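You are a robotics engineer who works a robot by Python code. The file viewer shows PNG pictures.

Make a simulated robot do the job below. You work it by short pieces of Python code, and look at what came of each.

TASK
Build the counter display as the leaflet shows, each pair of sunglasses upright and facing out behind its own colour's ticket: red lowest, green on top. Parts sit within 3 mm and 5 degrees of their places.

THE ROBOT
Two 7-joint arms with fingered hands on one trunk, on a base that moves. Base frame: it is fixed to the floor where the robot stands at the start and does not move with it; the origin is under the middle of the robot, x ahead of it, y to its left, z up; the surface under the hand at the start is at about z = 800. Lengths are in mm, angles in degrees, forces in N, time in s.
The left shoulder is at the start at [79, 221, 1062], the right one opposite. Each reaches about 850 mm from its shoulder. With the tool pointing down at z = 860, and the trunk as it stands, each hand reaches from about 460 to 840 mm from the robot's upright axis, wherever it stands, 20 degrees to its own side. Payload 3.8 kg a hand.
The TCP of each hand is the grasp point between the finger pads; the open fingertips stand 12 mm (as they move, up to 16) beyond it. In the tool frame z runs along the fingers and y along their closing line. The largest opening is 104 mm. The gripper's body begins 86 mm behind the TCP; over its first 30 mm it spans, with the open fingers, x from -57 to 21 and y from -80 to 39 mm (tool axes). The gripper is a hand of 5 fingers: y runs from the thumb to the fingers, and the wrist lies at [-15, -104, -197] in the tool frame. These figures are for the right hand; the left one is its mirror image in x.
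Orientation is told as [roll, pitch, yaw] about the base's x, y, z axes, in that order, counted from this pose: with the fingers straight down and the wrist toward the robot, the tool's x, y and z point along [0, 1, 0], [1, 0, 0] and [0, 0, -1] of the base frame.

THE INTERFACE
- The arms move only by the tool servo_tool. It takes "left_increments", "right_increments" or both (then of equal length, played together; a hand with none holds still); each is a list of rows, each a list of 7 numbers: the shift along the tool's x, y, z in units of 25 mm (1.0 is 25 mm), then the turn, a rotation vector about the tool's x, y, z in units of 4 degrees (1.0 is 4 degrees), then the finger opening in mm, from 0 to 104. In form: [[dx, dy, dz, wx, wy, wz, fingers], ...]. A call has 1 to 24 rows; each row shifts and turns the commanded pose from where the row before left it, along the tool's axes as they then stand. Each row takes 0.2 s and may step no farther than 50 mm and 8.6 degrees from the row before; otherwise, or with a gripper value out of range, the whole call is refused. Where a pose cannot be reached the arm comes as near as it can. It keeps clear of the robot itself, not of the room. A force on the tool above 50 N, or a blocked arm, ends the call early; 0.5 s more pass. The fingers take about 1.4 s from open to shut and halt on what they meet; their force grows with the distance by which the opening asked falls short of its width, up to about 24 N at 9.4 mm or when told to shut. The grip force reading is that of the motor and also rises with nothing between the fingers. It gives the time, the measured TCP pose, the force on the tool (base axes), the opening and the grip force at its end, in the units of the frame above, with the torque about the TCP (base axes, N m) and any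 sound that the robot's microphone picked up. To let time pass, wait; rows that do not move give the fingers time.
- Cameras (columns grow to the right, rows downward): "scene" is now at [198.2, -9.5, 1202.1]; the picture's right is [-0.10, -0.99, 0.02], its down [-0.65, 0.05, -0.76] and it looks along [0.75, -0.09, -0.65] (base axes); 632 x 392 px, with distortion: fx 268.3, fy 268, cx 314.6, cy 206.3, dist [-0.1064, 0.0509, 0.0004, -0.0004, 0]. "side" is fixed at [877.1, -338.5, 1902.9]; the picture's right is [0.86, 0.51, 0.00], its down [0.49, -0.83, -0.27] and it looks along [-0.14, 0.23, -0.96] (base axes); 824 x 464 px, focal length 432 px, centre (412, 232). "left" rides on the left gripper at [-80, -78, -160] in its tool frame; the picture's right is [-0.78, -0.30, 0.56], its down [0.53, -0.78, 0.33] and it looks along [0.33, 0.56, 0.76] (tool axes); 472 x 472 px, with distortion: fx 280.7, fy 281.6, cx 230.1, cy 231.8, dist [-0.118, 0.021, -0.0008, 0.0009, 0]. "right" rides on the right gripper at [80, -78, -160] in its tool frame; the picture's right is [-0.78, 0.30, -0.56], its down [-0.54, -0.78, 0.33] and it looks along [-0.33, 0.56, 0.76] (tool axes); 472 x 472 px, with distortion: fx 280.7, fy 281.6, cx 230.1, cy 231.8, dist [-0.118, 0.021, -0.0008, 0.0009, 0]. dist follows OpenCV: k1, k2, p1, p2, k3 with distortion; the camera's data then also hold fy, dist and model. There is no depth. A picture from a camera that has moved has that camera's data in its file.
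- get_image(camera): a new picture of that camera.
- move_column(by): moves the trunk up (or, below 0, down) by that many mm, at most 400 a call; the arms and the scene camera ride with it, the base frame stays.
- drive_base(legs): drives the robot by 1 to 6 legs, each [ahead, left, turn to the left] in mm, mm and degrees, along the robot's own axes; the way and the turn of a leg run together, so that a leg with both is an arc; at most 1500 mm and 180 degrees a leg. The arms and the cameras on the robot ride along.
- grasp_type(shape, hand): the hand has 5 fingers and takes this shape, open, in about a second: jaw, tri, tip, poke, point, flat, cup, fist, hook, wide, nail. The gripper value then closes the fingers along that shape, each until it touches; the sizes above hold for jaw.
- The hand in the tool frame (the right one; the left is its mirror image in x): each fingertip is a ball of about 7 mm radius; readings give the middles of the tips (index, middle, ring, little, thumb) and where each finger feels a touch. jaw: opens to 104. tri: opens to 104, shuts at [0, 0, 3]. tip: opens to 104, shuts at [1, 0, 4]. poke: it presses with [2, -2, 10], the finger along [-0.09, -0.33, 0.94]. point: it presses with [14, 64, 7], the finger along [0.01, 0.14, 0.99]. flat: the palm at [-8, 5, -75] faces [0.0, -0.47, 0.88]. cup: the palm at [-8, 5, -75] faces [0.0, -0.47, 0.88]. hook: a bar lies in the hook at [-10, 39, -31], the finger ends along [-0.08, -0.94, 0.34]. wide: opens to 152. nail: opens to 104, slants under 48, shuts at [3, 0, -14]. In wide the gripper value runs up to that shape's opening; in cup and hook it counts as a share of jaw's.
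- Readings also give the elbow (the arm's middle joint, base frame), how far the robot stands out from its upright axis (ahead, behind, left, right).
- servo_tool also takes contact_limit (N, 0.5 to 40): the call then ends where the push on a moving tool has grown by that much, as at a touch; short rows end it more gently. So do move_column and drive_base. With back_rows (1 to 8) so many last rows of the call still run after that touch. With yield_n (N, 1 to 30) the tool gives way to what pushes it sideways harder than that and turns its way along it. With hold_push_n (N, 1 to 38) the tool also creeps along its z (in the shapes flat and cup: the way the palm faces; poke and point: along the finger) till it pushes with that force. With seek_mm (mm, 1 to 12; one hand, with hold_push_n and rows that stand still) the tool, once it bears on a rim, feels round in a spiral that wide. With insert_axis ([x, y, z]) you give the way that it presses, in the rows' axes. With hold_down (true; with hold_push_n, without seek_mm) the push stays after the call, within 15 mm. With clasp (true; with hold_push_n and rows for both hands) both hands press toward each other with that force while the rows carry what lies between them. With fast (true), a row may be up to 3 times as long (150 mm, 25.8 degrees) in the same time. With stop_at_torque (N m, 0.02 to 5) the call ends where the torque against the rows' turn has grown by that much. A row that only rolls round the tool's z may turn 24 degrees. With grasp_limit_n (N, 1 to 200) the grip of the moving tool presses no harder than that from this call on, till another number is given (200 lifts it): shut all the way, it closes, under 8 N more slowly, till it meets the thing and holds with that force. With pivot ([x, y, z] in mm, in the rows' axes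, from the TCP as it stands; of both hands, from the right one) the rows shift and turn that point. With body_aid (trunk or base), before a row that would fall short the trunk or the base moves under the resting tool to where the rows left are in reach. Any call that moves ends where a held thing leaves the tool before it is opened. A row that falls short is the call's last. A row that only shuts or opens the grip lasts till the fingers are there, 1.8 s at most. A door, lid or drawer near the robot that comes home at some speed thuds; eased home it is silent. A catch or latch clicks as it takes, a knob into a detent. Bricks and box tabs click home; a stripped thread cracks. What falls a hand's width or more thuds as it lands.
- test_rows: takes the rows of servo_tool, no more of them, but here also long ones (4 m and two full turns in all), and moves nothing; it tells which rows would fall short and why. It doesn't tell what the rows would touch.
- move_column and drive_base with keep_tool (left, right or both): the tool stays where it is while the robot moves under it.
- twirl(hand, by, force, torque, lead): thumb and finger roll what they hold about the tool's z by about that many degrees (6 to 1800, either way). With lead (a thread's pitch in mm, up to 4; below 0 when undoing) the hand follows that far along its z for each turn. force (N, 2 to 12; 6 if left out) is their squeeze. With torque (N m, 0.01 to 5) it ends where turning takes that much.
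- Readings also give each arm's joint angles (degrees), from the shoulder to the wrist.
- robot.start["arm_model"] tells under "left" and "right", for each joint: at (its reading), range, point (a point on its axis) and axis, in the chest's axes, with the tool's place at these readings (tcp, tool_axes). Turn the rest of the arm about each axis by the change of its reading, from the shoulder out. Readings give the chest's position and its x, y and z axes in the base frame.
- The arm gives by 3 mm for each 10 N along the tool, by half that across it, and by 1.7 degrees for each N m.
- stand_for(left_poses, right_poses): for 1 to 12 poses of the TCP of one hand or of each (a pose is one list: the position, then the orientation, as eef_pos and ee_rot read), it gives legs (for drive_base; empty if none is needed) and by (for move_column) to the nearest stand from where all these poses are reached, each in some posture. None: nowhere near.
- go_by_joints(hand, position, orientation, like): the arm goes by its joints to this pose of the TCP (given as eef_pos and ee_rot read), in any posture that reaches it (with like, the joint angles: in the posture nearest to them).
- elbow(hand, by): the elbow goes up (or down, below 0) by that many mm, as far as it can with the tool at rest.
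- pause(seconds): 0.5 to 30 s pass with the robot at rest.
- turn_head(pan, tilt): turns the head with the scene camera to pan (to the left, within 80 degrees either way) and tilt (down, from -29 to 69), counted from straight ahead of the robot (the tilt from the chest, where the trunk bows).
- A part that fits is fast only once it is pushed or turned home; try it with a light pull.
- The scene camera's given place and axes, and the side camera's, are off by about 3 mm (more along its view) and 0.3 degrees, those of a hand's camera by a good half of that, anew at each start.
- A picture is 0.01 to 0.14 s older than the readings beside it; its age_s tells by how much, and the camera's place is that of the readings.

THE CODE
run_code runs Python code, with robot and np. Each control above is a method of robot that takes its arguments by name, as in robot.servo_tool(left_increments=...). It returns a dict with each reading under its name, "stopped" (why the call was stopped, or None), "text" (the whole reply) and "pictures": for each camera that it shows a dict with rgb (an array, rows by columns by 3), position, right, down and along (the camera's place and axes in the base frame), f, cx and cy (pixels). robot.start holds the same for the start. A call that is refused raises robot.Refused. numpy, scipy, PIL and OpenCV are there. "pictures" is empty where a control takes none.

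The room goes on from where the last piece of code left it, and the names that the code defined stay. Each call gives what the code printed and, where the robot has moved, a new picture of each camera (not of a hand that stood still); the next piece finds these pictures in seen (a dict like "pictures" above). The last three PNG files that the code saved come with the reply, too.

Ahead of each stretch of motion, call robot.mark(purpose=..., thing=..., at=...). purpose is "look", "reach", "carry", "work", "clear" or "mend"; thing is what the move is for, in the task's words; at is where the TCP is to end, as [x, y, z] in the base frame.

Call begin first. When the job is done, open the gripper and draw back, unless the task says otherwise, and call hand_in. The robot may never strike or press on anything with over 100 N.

Request:
begin()

```text
The code runs in /workdir/runs/start0.
time_s: 0.0
left_eef_pos: [428.7, 38.9, 1066.7]
left_ee_rot: [0.0, -0.1, 0.0]
left_ft_force: [0.8, -1.1, 0.5]
left_wrist_torque: [0.04, 0.01, 0.02]
left_finger_gap: 103.5
left_grasp_force: 0.1
left_shape: jaw
left_fingertips: [[-5.5, 57.3, 2.9], [10.4, 58.6, 4.3], [28.0, 59.3, 0.6], [43.1, 57.8, -19.5], [0.2, -59.1, 1.7]]
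left_joint angles: [111.2, 30.2, -58.7, 121.0, 74.2, -115.2, 80.2]
left_elbow: [337.5, 345.1, 1109.8]
right_eef_pos: [462.6, -337.1, 1042.4]
right_ee_rot: [0.0, -0.1, -0.1]
right_ft_force: [-0.4, 0.3, -0.9]
right_wrist_torque: [-0.01, 0.05, -0.01]
right_finger_gap: 103.5
right_grasp_force: 0.0
right_shape: jaw
right_fingertips: [[6.1, 57.7, 2.5], [-11.1, 59.2, 4.2], [-27.6, 59.5, -0.1], [-44.0, 57.3, -18.5], [0.1, -58.5, 1.7]]
right_joint angles: [62.0, 78.2, -10.5, 121.5, -99.6, 96.6, -146.9]
right_elbow: [146.9, -504.4, 1039.1]
trunk travel left (down, up): [-150.0, 306.0]
robot x, y, heading: [2.5, 1.5, 0.1]
stands out: [539.0, 316.0, 410.0, 579.0]
chest position: [41.3, -0.4, 1071.6]
chest axes: [[0.97, 0.0, -0.243], [0.0, 1.0, 0.0001], [0.243, -0.0001, 0.97]]
head pan, tilt: [-5.9, 26.7]
at 0 s; pictures: scene, right, left, side
```

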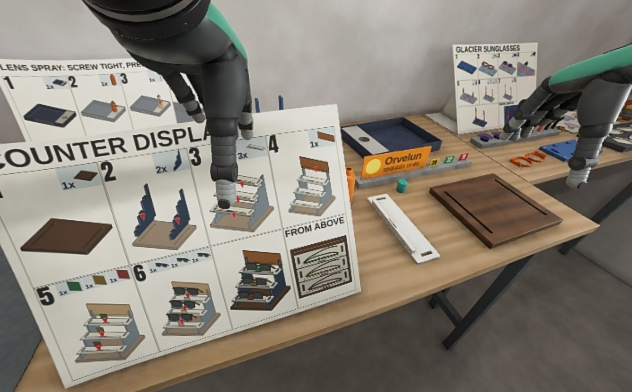

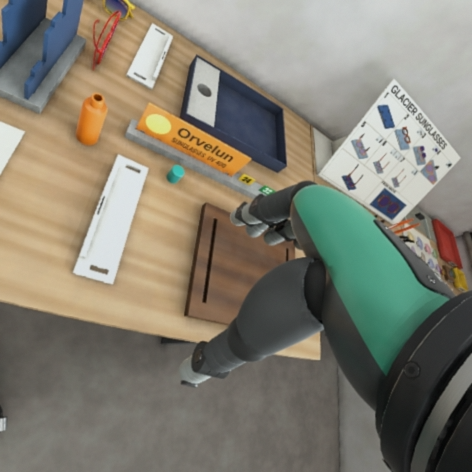

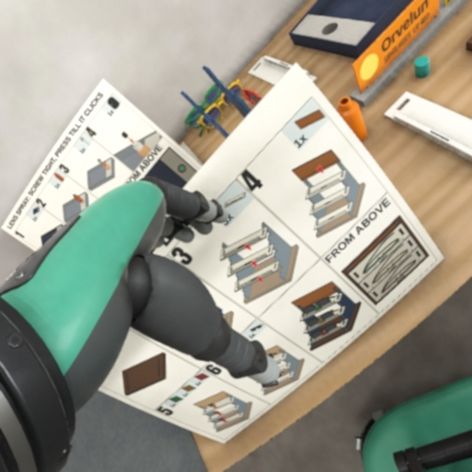

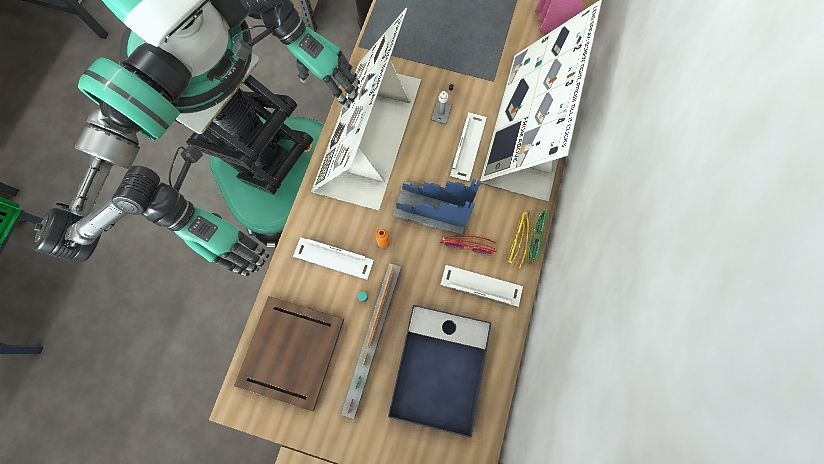

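```python
import cv2, os
from PIL import Image
print(os.getcwd())
P=robot.start['pictures']
for k,v in P.items():
    print(k,{a:(b if a!='rgb' else b.shape) for a,b in v.items()})
def crop(p,box,s,name):
    im=Image.fromarray(p['rgb']).crop(box)
    im=im.resize((int(im.width*s),int(im.height*s)),Image.LANCZOS)
    im.save(name)
crop(P['scene'],(0,90,380,392),4,'a.png')
crop(P['side'],(200,150,580,450),4,'b.png')
crop(P['left'],(90,50,472,450),3.5,'c.png')
print(robot.start.keys())
print(robot.start['arm_model'])
```

```text
/workdir/runs/start0
scene {'position': array([ 198.2,   -9.5, 1202.1]), 'right': array([-0.0995, -0.9947,  0.0249]), 'down': array([-0.6507,  0.0462, -0.7579]), 'along': array([ 0.7528, -0.0916, -0.6519]), 'f': 268.3, 'cx': 314.6, 'cy': 206.3, 'fy': 268.0, 'dist': array([-0.1064,  0.0509,  0.0004, -0.0004,  0.    ]), 'model': 'radial', 'age_s': 0.047, 'rgb': (392, 632, 3)}
right {'position': array([ 385. , -256.5, 1202.4]), 'right': array([ 0.2973, -0.7768,  0.5551]), 'down': array([-0.7765, -0.535 , -0.333 ]), 'along': array([ 0.5557, -0.3321, -0.7622]), 'f': 280.7, 'cx': 230.1, 'cy': 231.8, 'fy': 281.6, 'dist': array([-0.118 ,  0.021 , -0.0008,  0.0009,  0.    ]), 'model': 'radial', 'age_s': 0.025, 'rgb': (472, 472, 3)}
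left {'position': array([ 353.7,  -40.9, 1226.7]), 'right': array([-0.2955, -0.7757, -0.5578]), 'down': array([-0.7779,  0.5343, -0.3309]), 'along': array([ 0.5546,  0.336 , -0.7612]), 'f': 280.7, 'cx': 230.1, 'cy': 231.8, 'fy': 281.6, 'dist': array([-0.118 ,  0.021 , -0.0008,  0.0009,  0.    ]), 'model': 'radial', 'age_s': 0.036, 'rgb': (472, 472, 3)}
side {'position': array([ 877.1, -338.5, 1902.9]), 'right': array([0.8594, 0.5113, 0.    ]), 'down': array([ 0.4929, -0.8284, -0.2662]), 'along': array([-0.1361,  0.2287, -0.9639]), 'f': 431.6, 'cx': 412.0, 'cy': 232.0, 'age_s': 0.093, 'rgb': (464, 824, 3)}
dict_keys(['stopped', 'text', 'time_s', 'left_eef_pos', 'left_ee_rot', 'left_ft_force', 'left_wrist_torque', 'left_finger_gap', 'left_grasp_force', 'left_shape', 'left_fingertips', 'left_joint angles', 'left_elbow', 'right_eef_pos', 'right_ee_rot', 'right_ft_force', 'right_wrist_torque', 'right_finger_gap', 'right_grasp_force', 'right_shape', 'right_fingertips', 'right_joint angles', 'right_elbow', 'trunk travel left (down, up)', 'robot x, y, heading', 'stands out', 'chest position', 'chest axes', 'head pan, tilt', 'pictures', 'arm_model'])
{'left': {'at': [111.17, 30.15, -58.67, 121.0, 74.16, -115.17, 80.16], 'range': [[-66.0, 170.0], [-23.0, 147.0], [-147.0, 147.0], [2.0, 144.0], [-164.0, 164.0], [-115.0, 115.0], [-172.0, 172.0]], 'point': [[39.7, 152.2, 0.2], [39.7, 221.2, 0.2], [110.3, 265.2, 27.6], [281.4, 346.0, 110.4], [280.5, 253.9, 168.7], [228.4, 55.0, 255.2], [271.2, 55.0, 220.6]], 'axis': [[0.0, -1.0, 0.0001], [-0.3614, 0.0001, 0.9324], [-0.8063, -0.5023, -0.3125], [0.5522, -0.4497, -0.702], [0.2335, 0.8918, -0.3876], [-0.6192, -0.1709, -0.7664], [-0.7778, 0.0, 0.6285]], 'slides': [False, False, False, False, False, False, False], 'tcp': [377.7, 40.0, 89.2],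 'tool_axes': [[-0.0001, 1.0, -0.0001], [0.97, 0.0001, 0.243], [0.243, 0.0, -0.97]]}, 'right': {'at': [61.99, 78.17, -10.53, 121.47, -99.6, 96.59, -146.9], 'range': [[-66.0, 170.0], [-23.0, 147.0], [-147.0, 147.0], [2.0, 144.0], [-164.0, 164.0], [-115.0, 115.0], [-172.0, 172.0]], 'point': [[39.6, -152.0, 0.2], [39.6, -221.0, 0.2], [55.5, -306.8, -8.2], [110.8, -505.7, -4.7], [170.5, -472.9, 80.5], [267.2, -351.7, 240.8], [310.0, -351.7, 206.2]], 'axis': [[0.0, -1.0, 0.0001], [-0.4693, -0.0001, -0.883], [0.181, -0.9788, -0.0961], [-0.7639, -0.2014, 0.6131], [0.4338, 0.543, 0.719], [-0.3437, 0.8374, -0.4251], [0.7776, 0.0, -0.6288]], 'slides': [False, False, False, False, False, False, False], 'tcp': [416.4, -336.8, 74.8], 'tool_axes': [[-0.0004, 1.0, -0.0005], [0.9701, 0.0005, 0.2426], [0.2426, -0.0004, -0.9701]]}}
at 0 s; pictures: a.png, b.png, c.png
```

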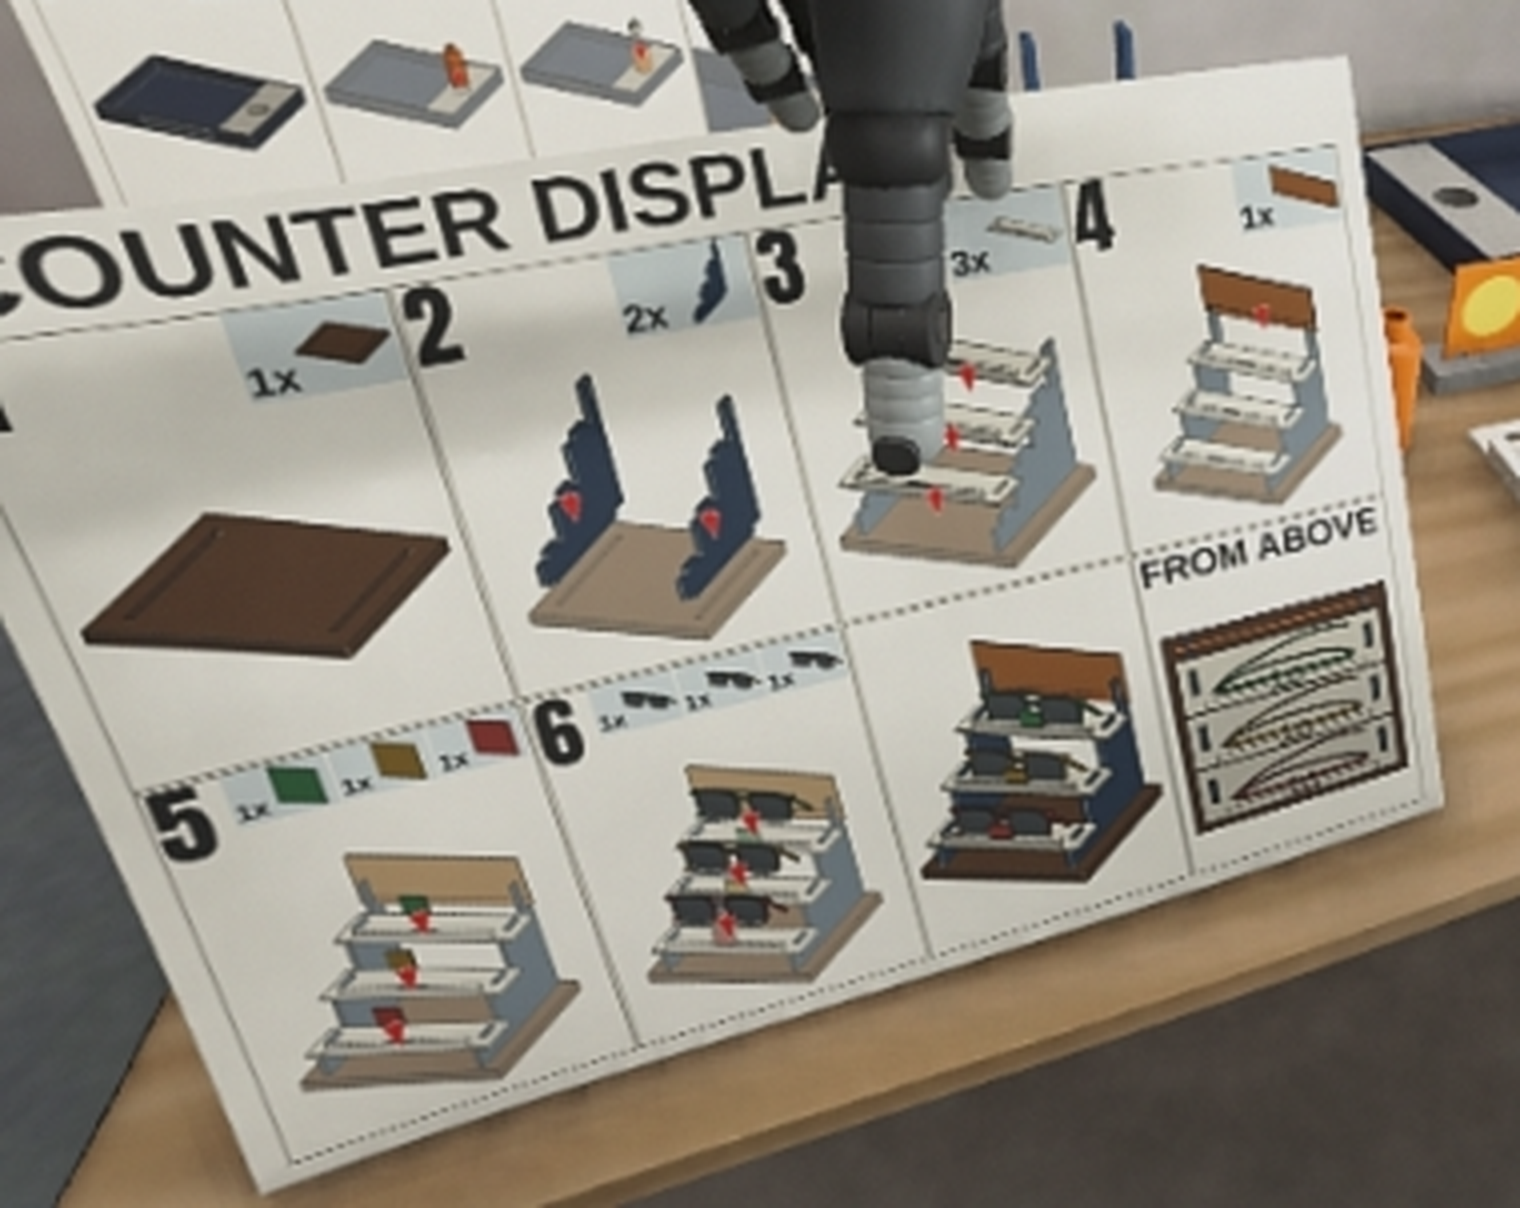

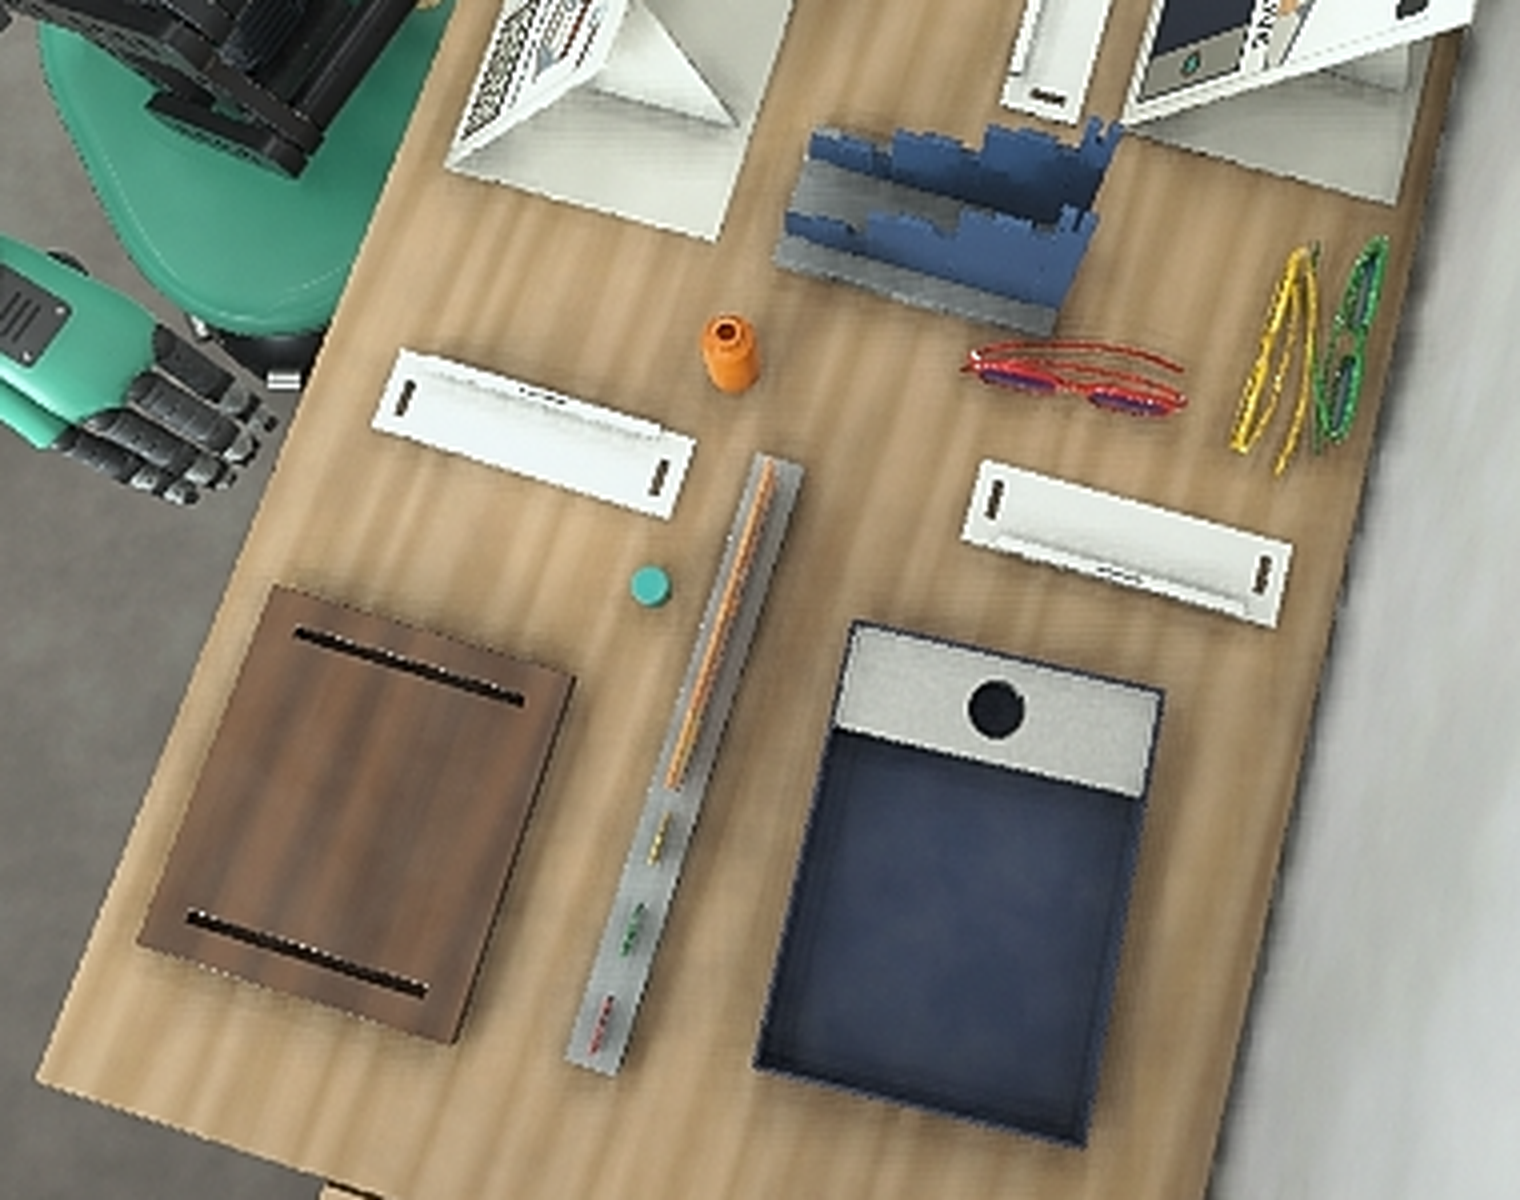

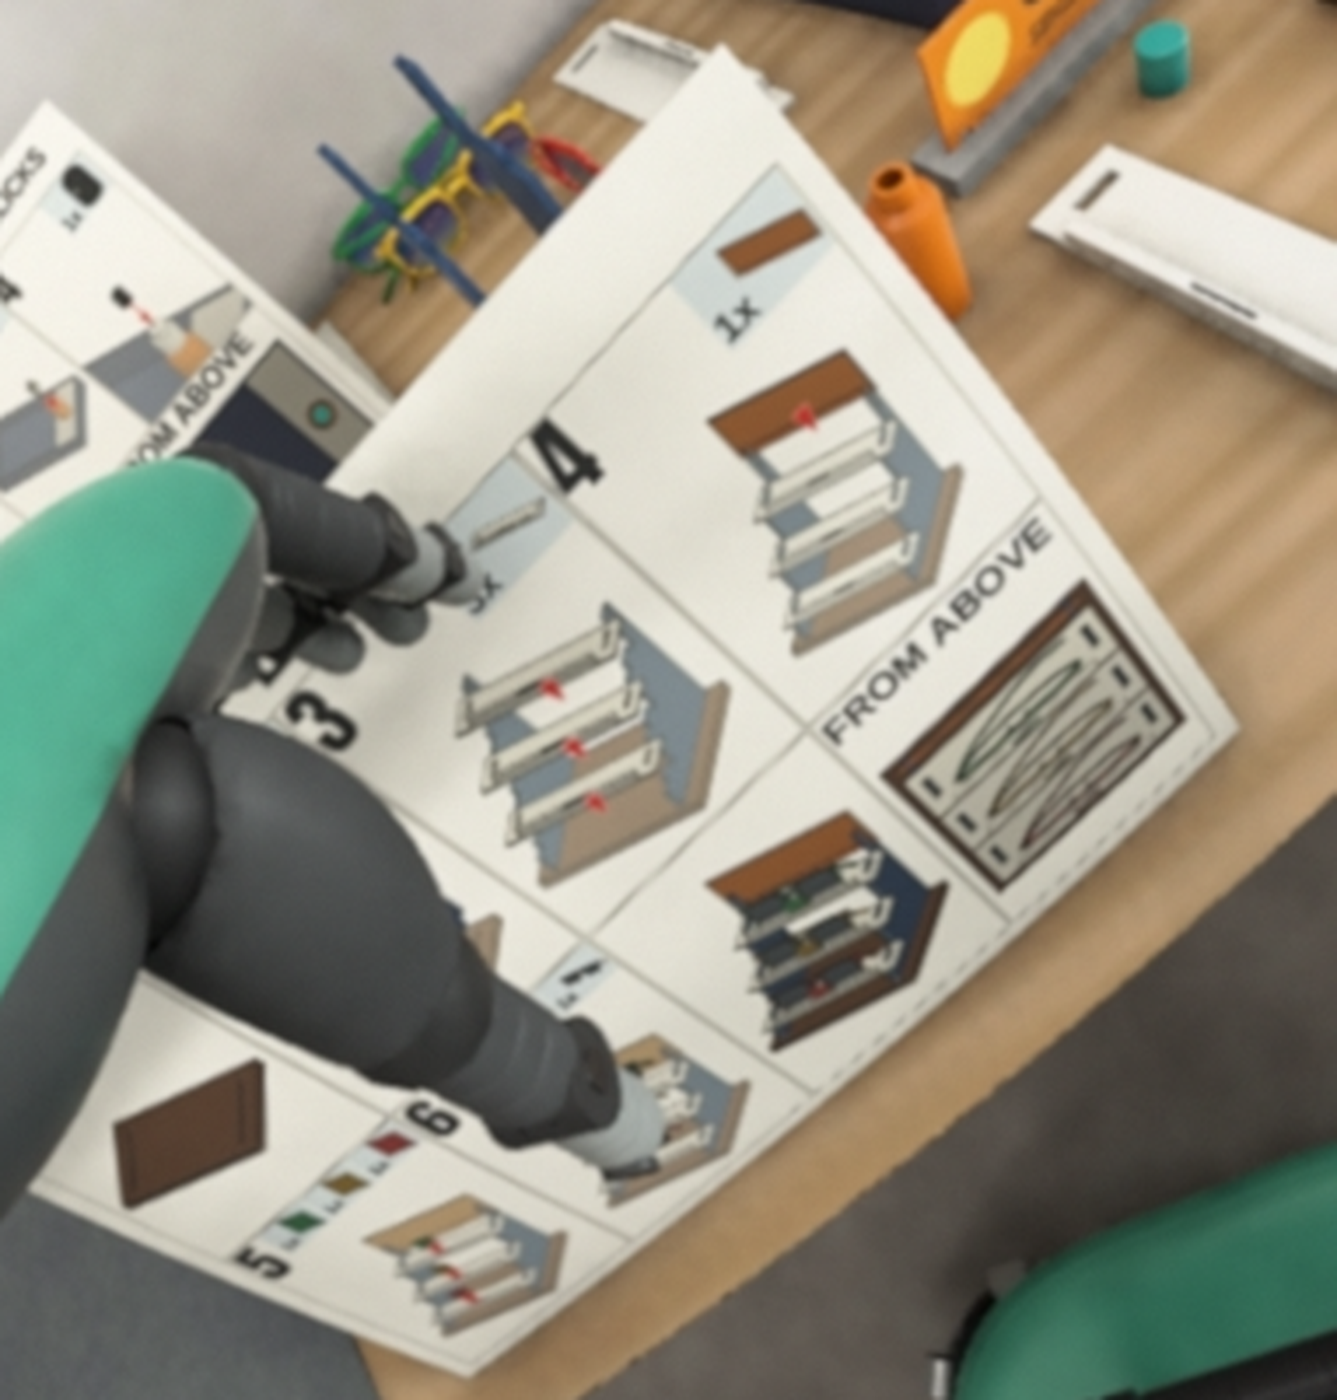

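```python
from scipy.spatial.transform import Rotation as Rot
from scipy.optimize import least_squares
np.set_printoptions(precision=1,suppress=True,linewidth=150)
def camR(p):
    R=np.array([p['right'],p['down'],p['along']],float)
    u,s,vt=np.linalg.svd(R); return u@vt
def camK(p):
    return np.array([[p['f'],0,p['cx']],[0,p.get('fy',p['f']),p['cy']],[0,0,1.]]), np.array(p.get('dist',np.zeros(5)),float)
def proj(p,X):
    X=np.asarray(X,float); sh=X.shape[:-1]
    Y=(X.reshape(-1,3)-p['position'])@camR(p).T
    K,d=camK(p)
    x=Y[:,0]/Y[:,2]; y=Y[:,1]/Y[:,2]; r2=x*x+y*y
    k=1+d[0]*r2+d[1]*r2*r2+d[4]*r2**3
    xd=x*k+2*d[2]*x*y+d[3]*(r2+2*x*x); yd=y*k+d[2]*(r2+2*y*y)+2*d[3]*x*y
    uv=np.stack([K[0,0]*xd+K[0,2],K[1,1]*yd+K[1,2]],-1)
    uv[(Y[:,2]<=0)|(r2>4)]=-1e4
    return uv.reshape(sh+(2,))
def ray(p,uv):
    K,d=camK(p)
    uv=np.asarray(uv,float).reshape(-1,1,2)
    n=cv2.undistortPointsIter(uv,K,d,None,None,(cv2.TERM_CRITERIA_COUNT,50,1e-9)).reshape(-1,2)
    v=np.c_[n,np.ones(len(n))]@camR(p)
    return v/np.linalg.norm(v,axis=1)[:,None]
def onz(p,uv,z):
    v=ray(p,uv); t=(z-p['position'][2])/v[:,2]
    r=p['position']+v*t[:,None]
    return r if np.ndim(uv)>1 else r[0]
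def tri(*obs):
    A=np.zeros((3,3));b=np.zeros(3)
    for p,uv in obs:
        v=ray(p,uv)[0]; M=np.eye(3)-np.outer(v,v); A+=M; b+=M@p['position']
    X=np.linalg.solve(A,b)
    return X,[np.round(proj(p,X)-np.array(uv),1) for p,uv in obs]
def ortho(p,xr,yr,z,s,name=None,grid=50):
    # picture: up = +x, left = +y
    xs=np.arange(xr[1],xr[0],-1/s); ys=np.arange(yr[1],yr[0],-1/s)
    X,Y=np.meshgrid(xs,ys,indexing='ij')
    uv=proj(p,np.stack([X,Y,np.full_like(X,z)],-1)).astype(np.float32)
    im=cv2.remap(p['rgb'],uv[...,0],uv[...,1],cv2.INTER_CUBIC).copy()
    if grid:
        for x in range(int(np.ceil(xr[0]/grid))*grid,int(xr[1]),grid):
            r=int((xr[1]-x)*s); im[r:r+1,::3]=(255,0,255); cv2.putText(im,str(x),(2,r-2),0,0.45,(255,255,0),1)
        for y in range(int(np.ceil(yr[0]/grid))*grid,int(yr[1]),grid):
            c=int((yr[1]-y)*s); im[::3,c:c+1]=(255,0,255); cv2.putText(im,str(y),(c+2,12),0,0.45,(255,255,0),1)
    if name: Image.fromarray(im).save(name)
    return im
def avg(cam,n=6):
    ps=[robot.get_image(camera=cam)['pictures'][cam] for _ in range(n)]
    p=dict(ps[-1]); p['rgb']=np.mean([q['rgb'].astype(float) for q in ps],0).round().astype(np.uint8); return p
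def zoom(p,box,s,name,pts=None,lines=None,step=10,gamma=1.0):
    x0,y0,x1,y1=box
    M=np.array([[s,0,(-x0+.5)*s-.5],[0,s,(-y0+.5)*s-.5]],float)
    im=cv2.warpAffine(p['rgb'],M,(int((x1-x0)*s),int((y1-y0)*s)),flags=cv2.INTER_CUBIC)
    if gamma!=1: im=(255*(im/255.)**gamma).astype(np.uint8)
    f=lambda uv:(np.asarray(uv)-[x0-.5,y0-.5])*s-.5
    if step:
        for x in range((x0//step+1)*step,x1,step):
            c=int(f((x,0))[0]); cv2.line(im,(c,0),(c,8),(255,255,0),1); cv2.putText(im,str(x),(c-12,22),0,0.4,(255,0,255),1)
        for y in range((y0//step+1)*step,y1,step):
            r=int(f((0,y))[1]); cv2.line(im,(0,r),(8,r),(255,255,0),1); cv2.putText(im,str(y),(10,r+4),0,0.4,(255,0,255),1)
    if pts is not None:
        for q in f(proj(p,np.array(pts,float))): cv2.circle(im,tuple(int(round(a)) for a in q),3,(255,0,255),1)
    if lines is not None:
        for L in lines:
            L=np.array(L,float); 
            D=np.concatenate([np.linspace(L[i],L[i+1],8) for i in range(len(L)-1)])
            q=f(proj(p,D)); cv2.polylines(im,[np.round(q*16).astype(np.int32)],False,(0,255,0),1,cv2.LINE_AA,4)
    Image.fromarray(im).save(name)
S0=avg('side');C0=avg('scene');R0=avg('right');L0=avg('left')
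ortho(S0,(250,1200),(-750,650),800,1.2,'a.png')
zoom(R0,(0,0,330,340),4.5,'b.png',step=20)
zoom(C0,(330,90,632,290),5,'c.png',step=20)
```

```text
at 0 s; pictures: a.png, b.png, c.png
```

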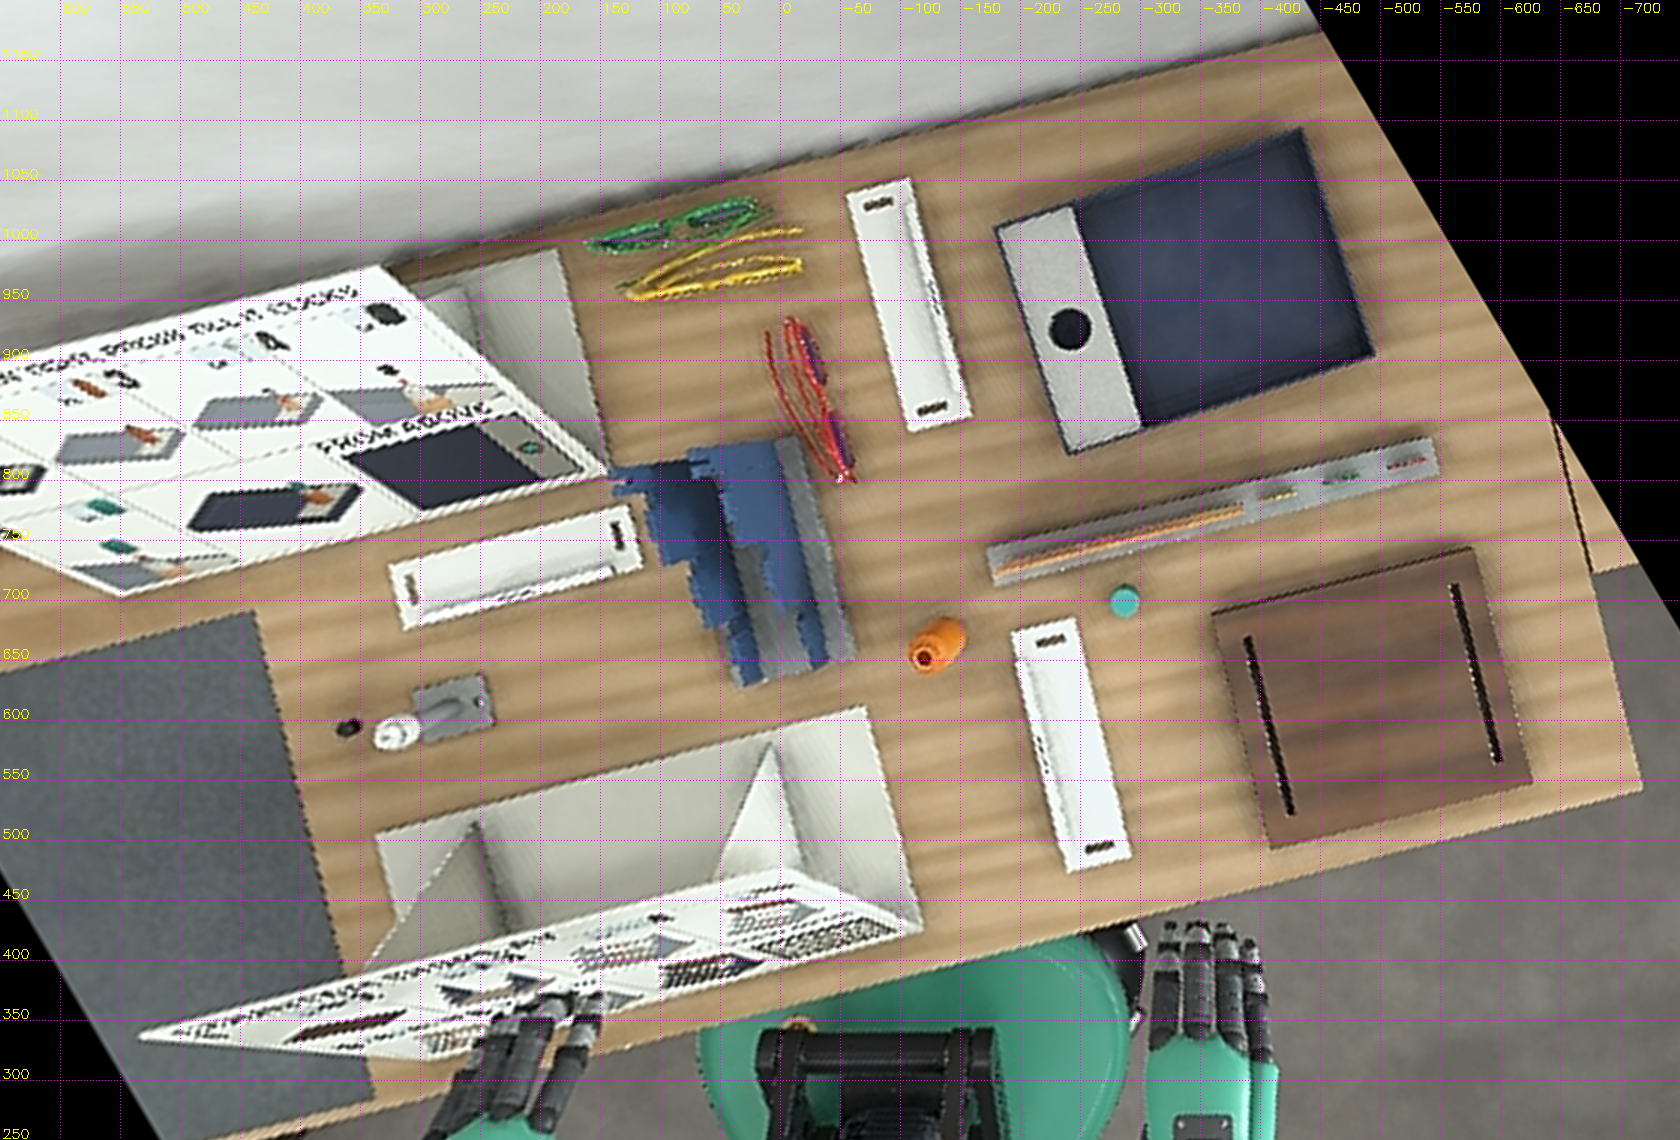

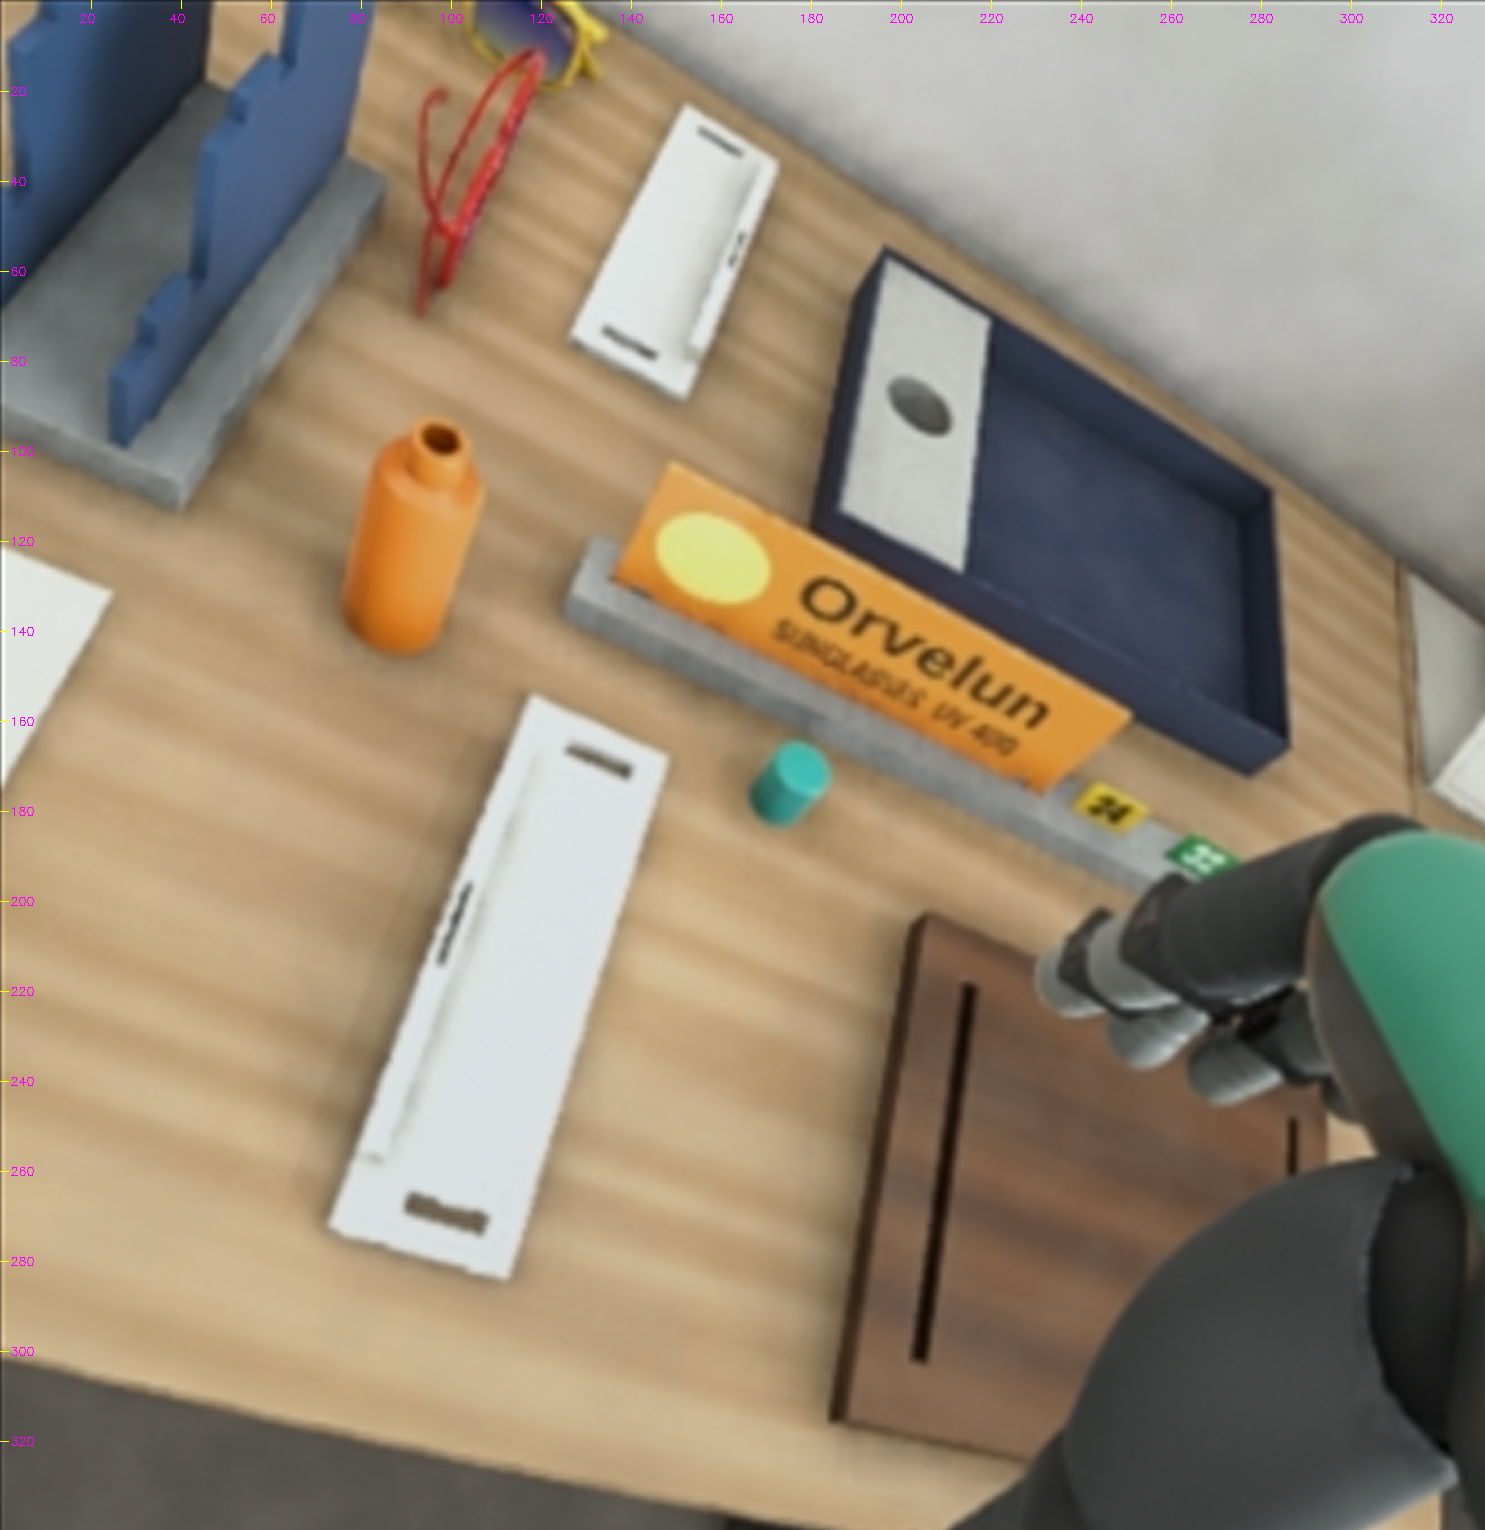

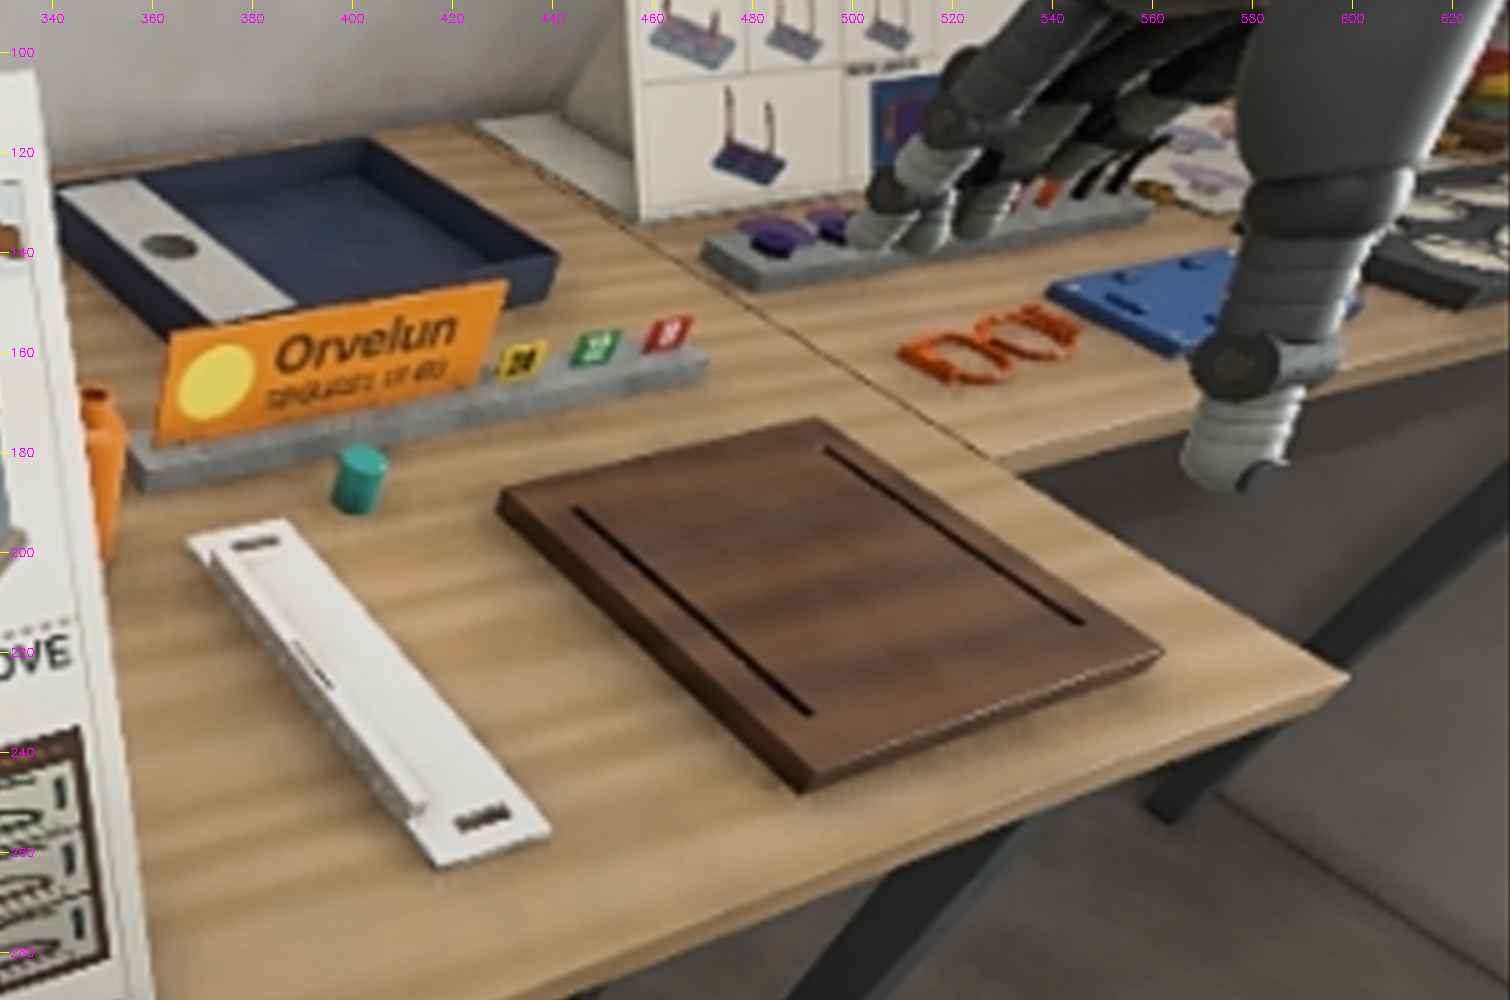

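```python
# leaflet corners
obs={'br':((C0,(360.5,291.5)),(L0,(443.5,258)),(S0,(311,191.5))),
     'tr':((C0,(336.5,104)),(L0,(296,62.5))),
     'bl':((C0,(65.5,387.5)),(L0,(224.5,443)))}
LC={}
for k,o in obs.items():
    X,e=tri(*o); LC[k]=X; print(k,X,e)
ex=LC['br']-LC['bl']; ey=LC['tr']-LC['br']
def rect(p,a0,a1,b0,b1,s,name):
    A=np.arange(a0,a1,1/s/np.linalg.norm(ex)); B=np.arange(b1,b0,-1/s/np.linalg.norm(ey))
    X=LC['bl']+A[None,:,None]*ex+B[:,None,None]*ey
    uv=proj(p,X).astype(np.float32)
    Image.fromarray(cv2.remap(p['rgb'],uv[...,0],uv[...,1],cv2.INTER_CUBIC)).save(name)
rect(C0,0,1,0,1,3.5,'a.png'); rect(L0,0.45,1,0,0.9,5,'b.png'); rect(C0,0.45,1,0,0.48,7,'c.png')
```

```text
br [ 431.1 -120.8  809. ] [array([ 0.7, -0.6]), array([-0.3,  1.4]), array([0.2, 0.1])]
tr [ 581.9  -84.7 1065.1] [array([0.9, 0. ]), array([-1.3,  0.8])]
bl [326.1 288.5 802.1] [array([1.3, 0.1]), array([-0.8,  0.2])]
at 0 s; pictures: a.png, b.png, c.png
```

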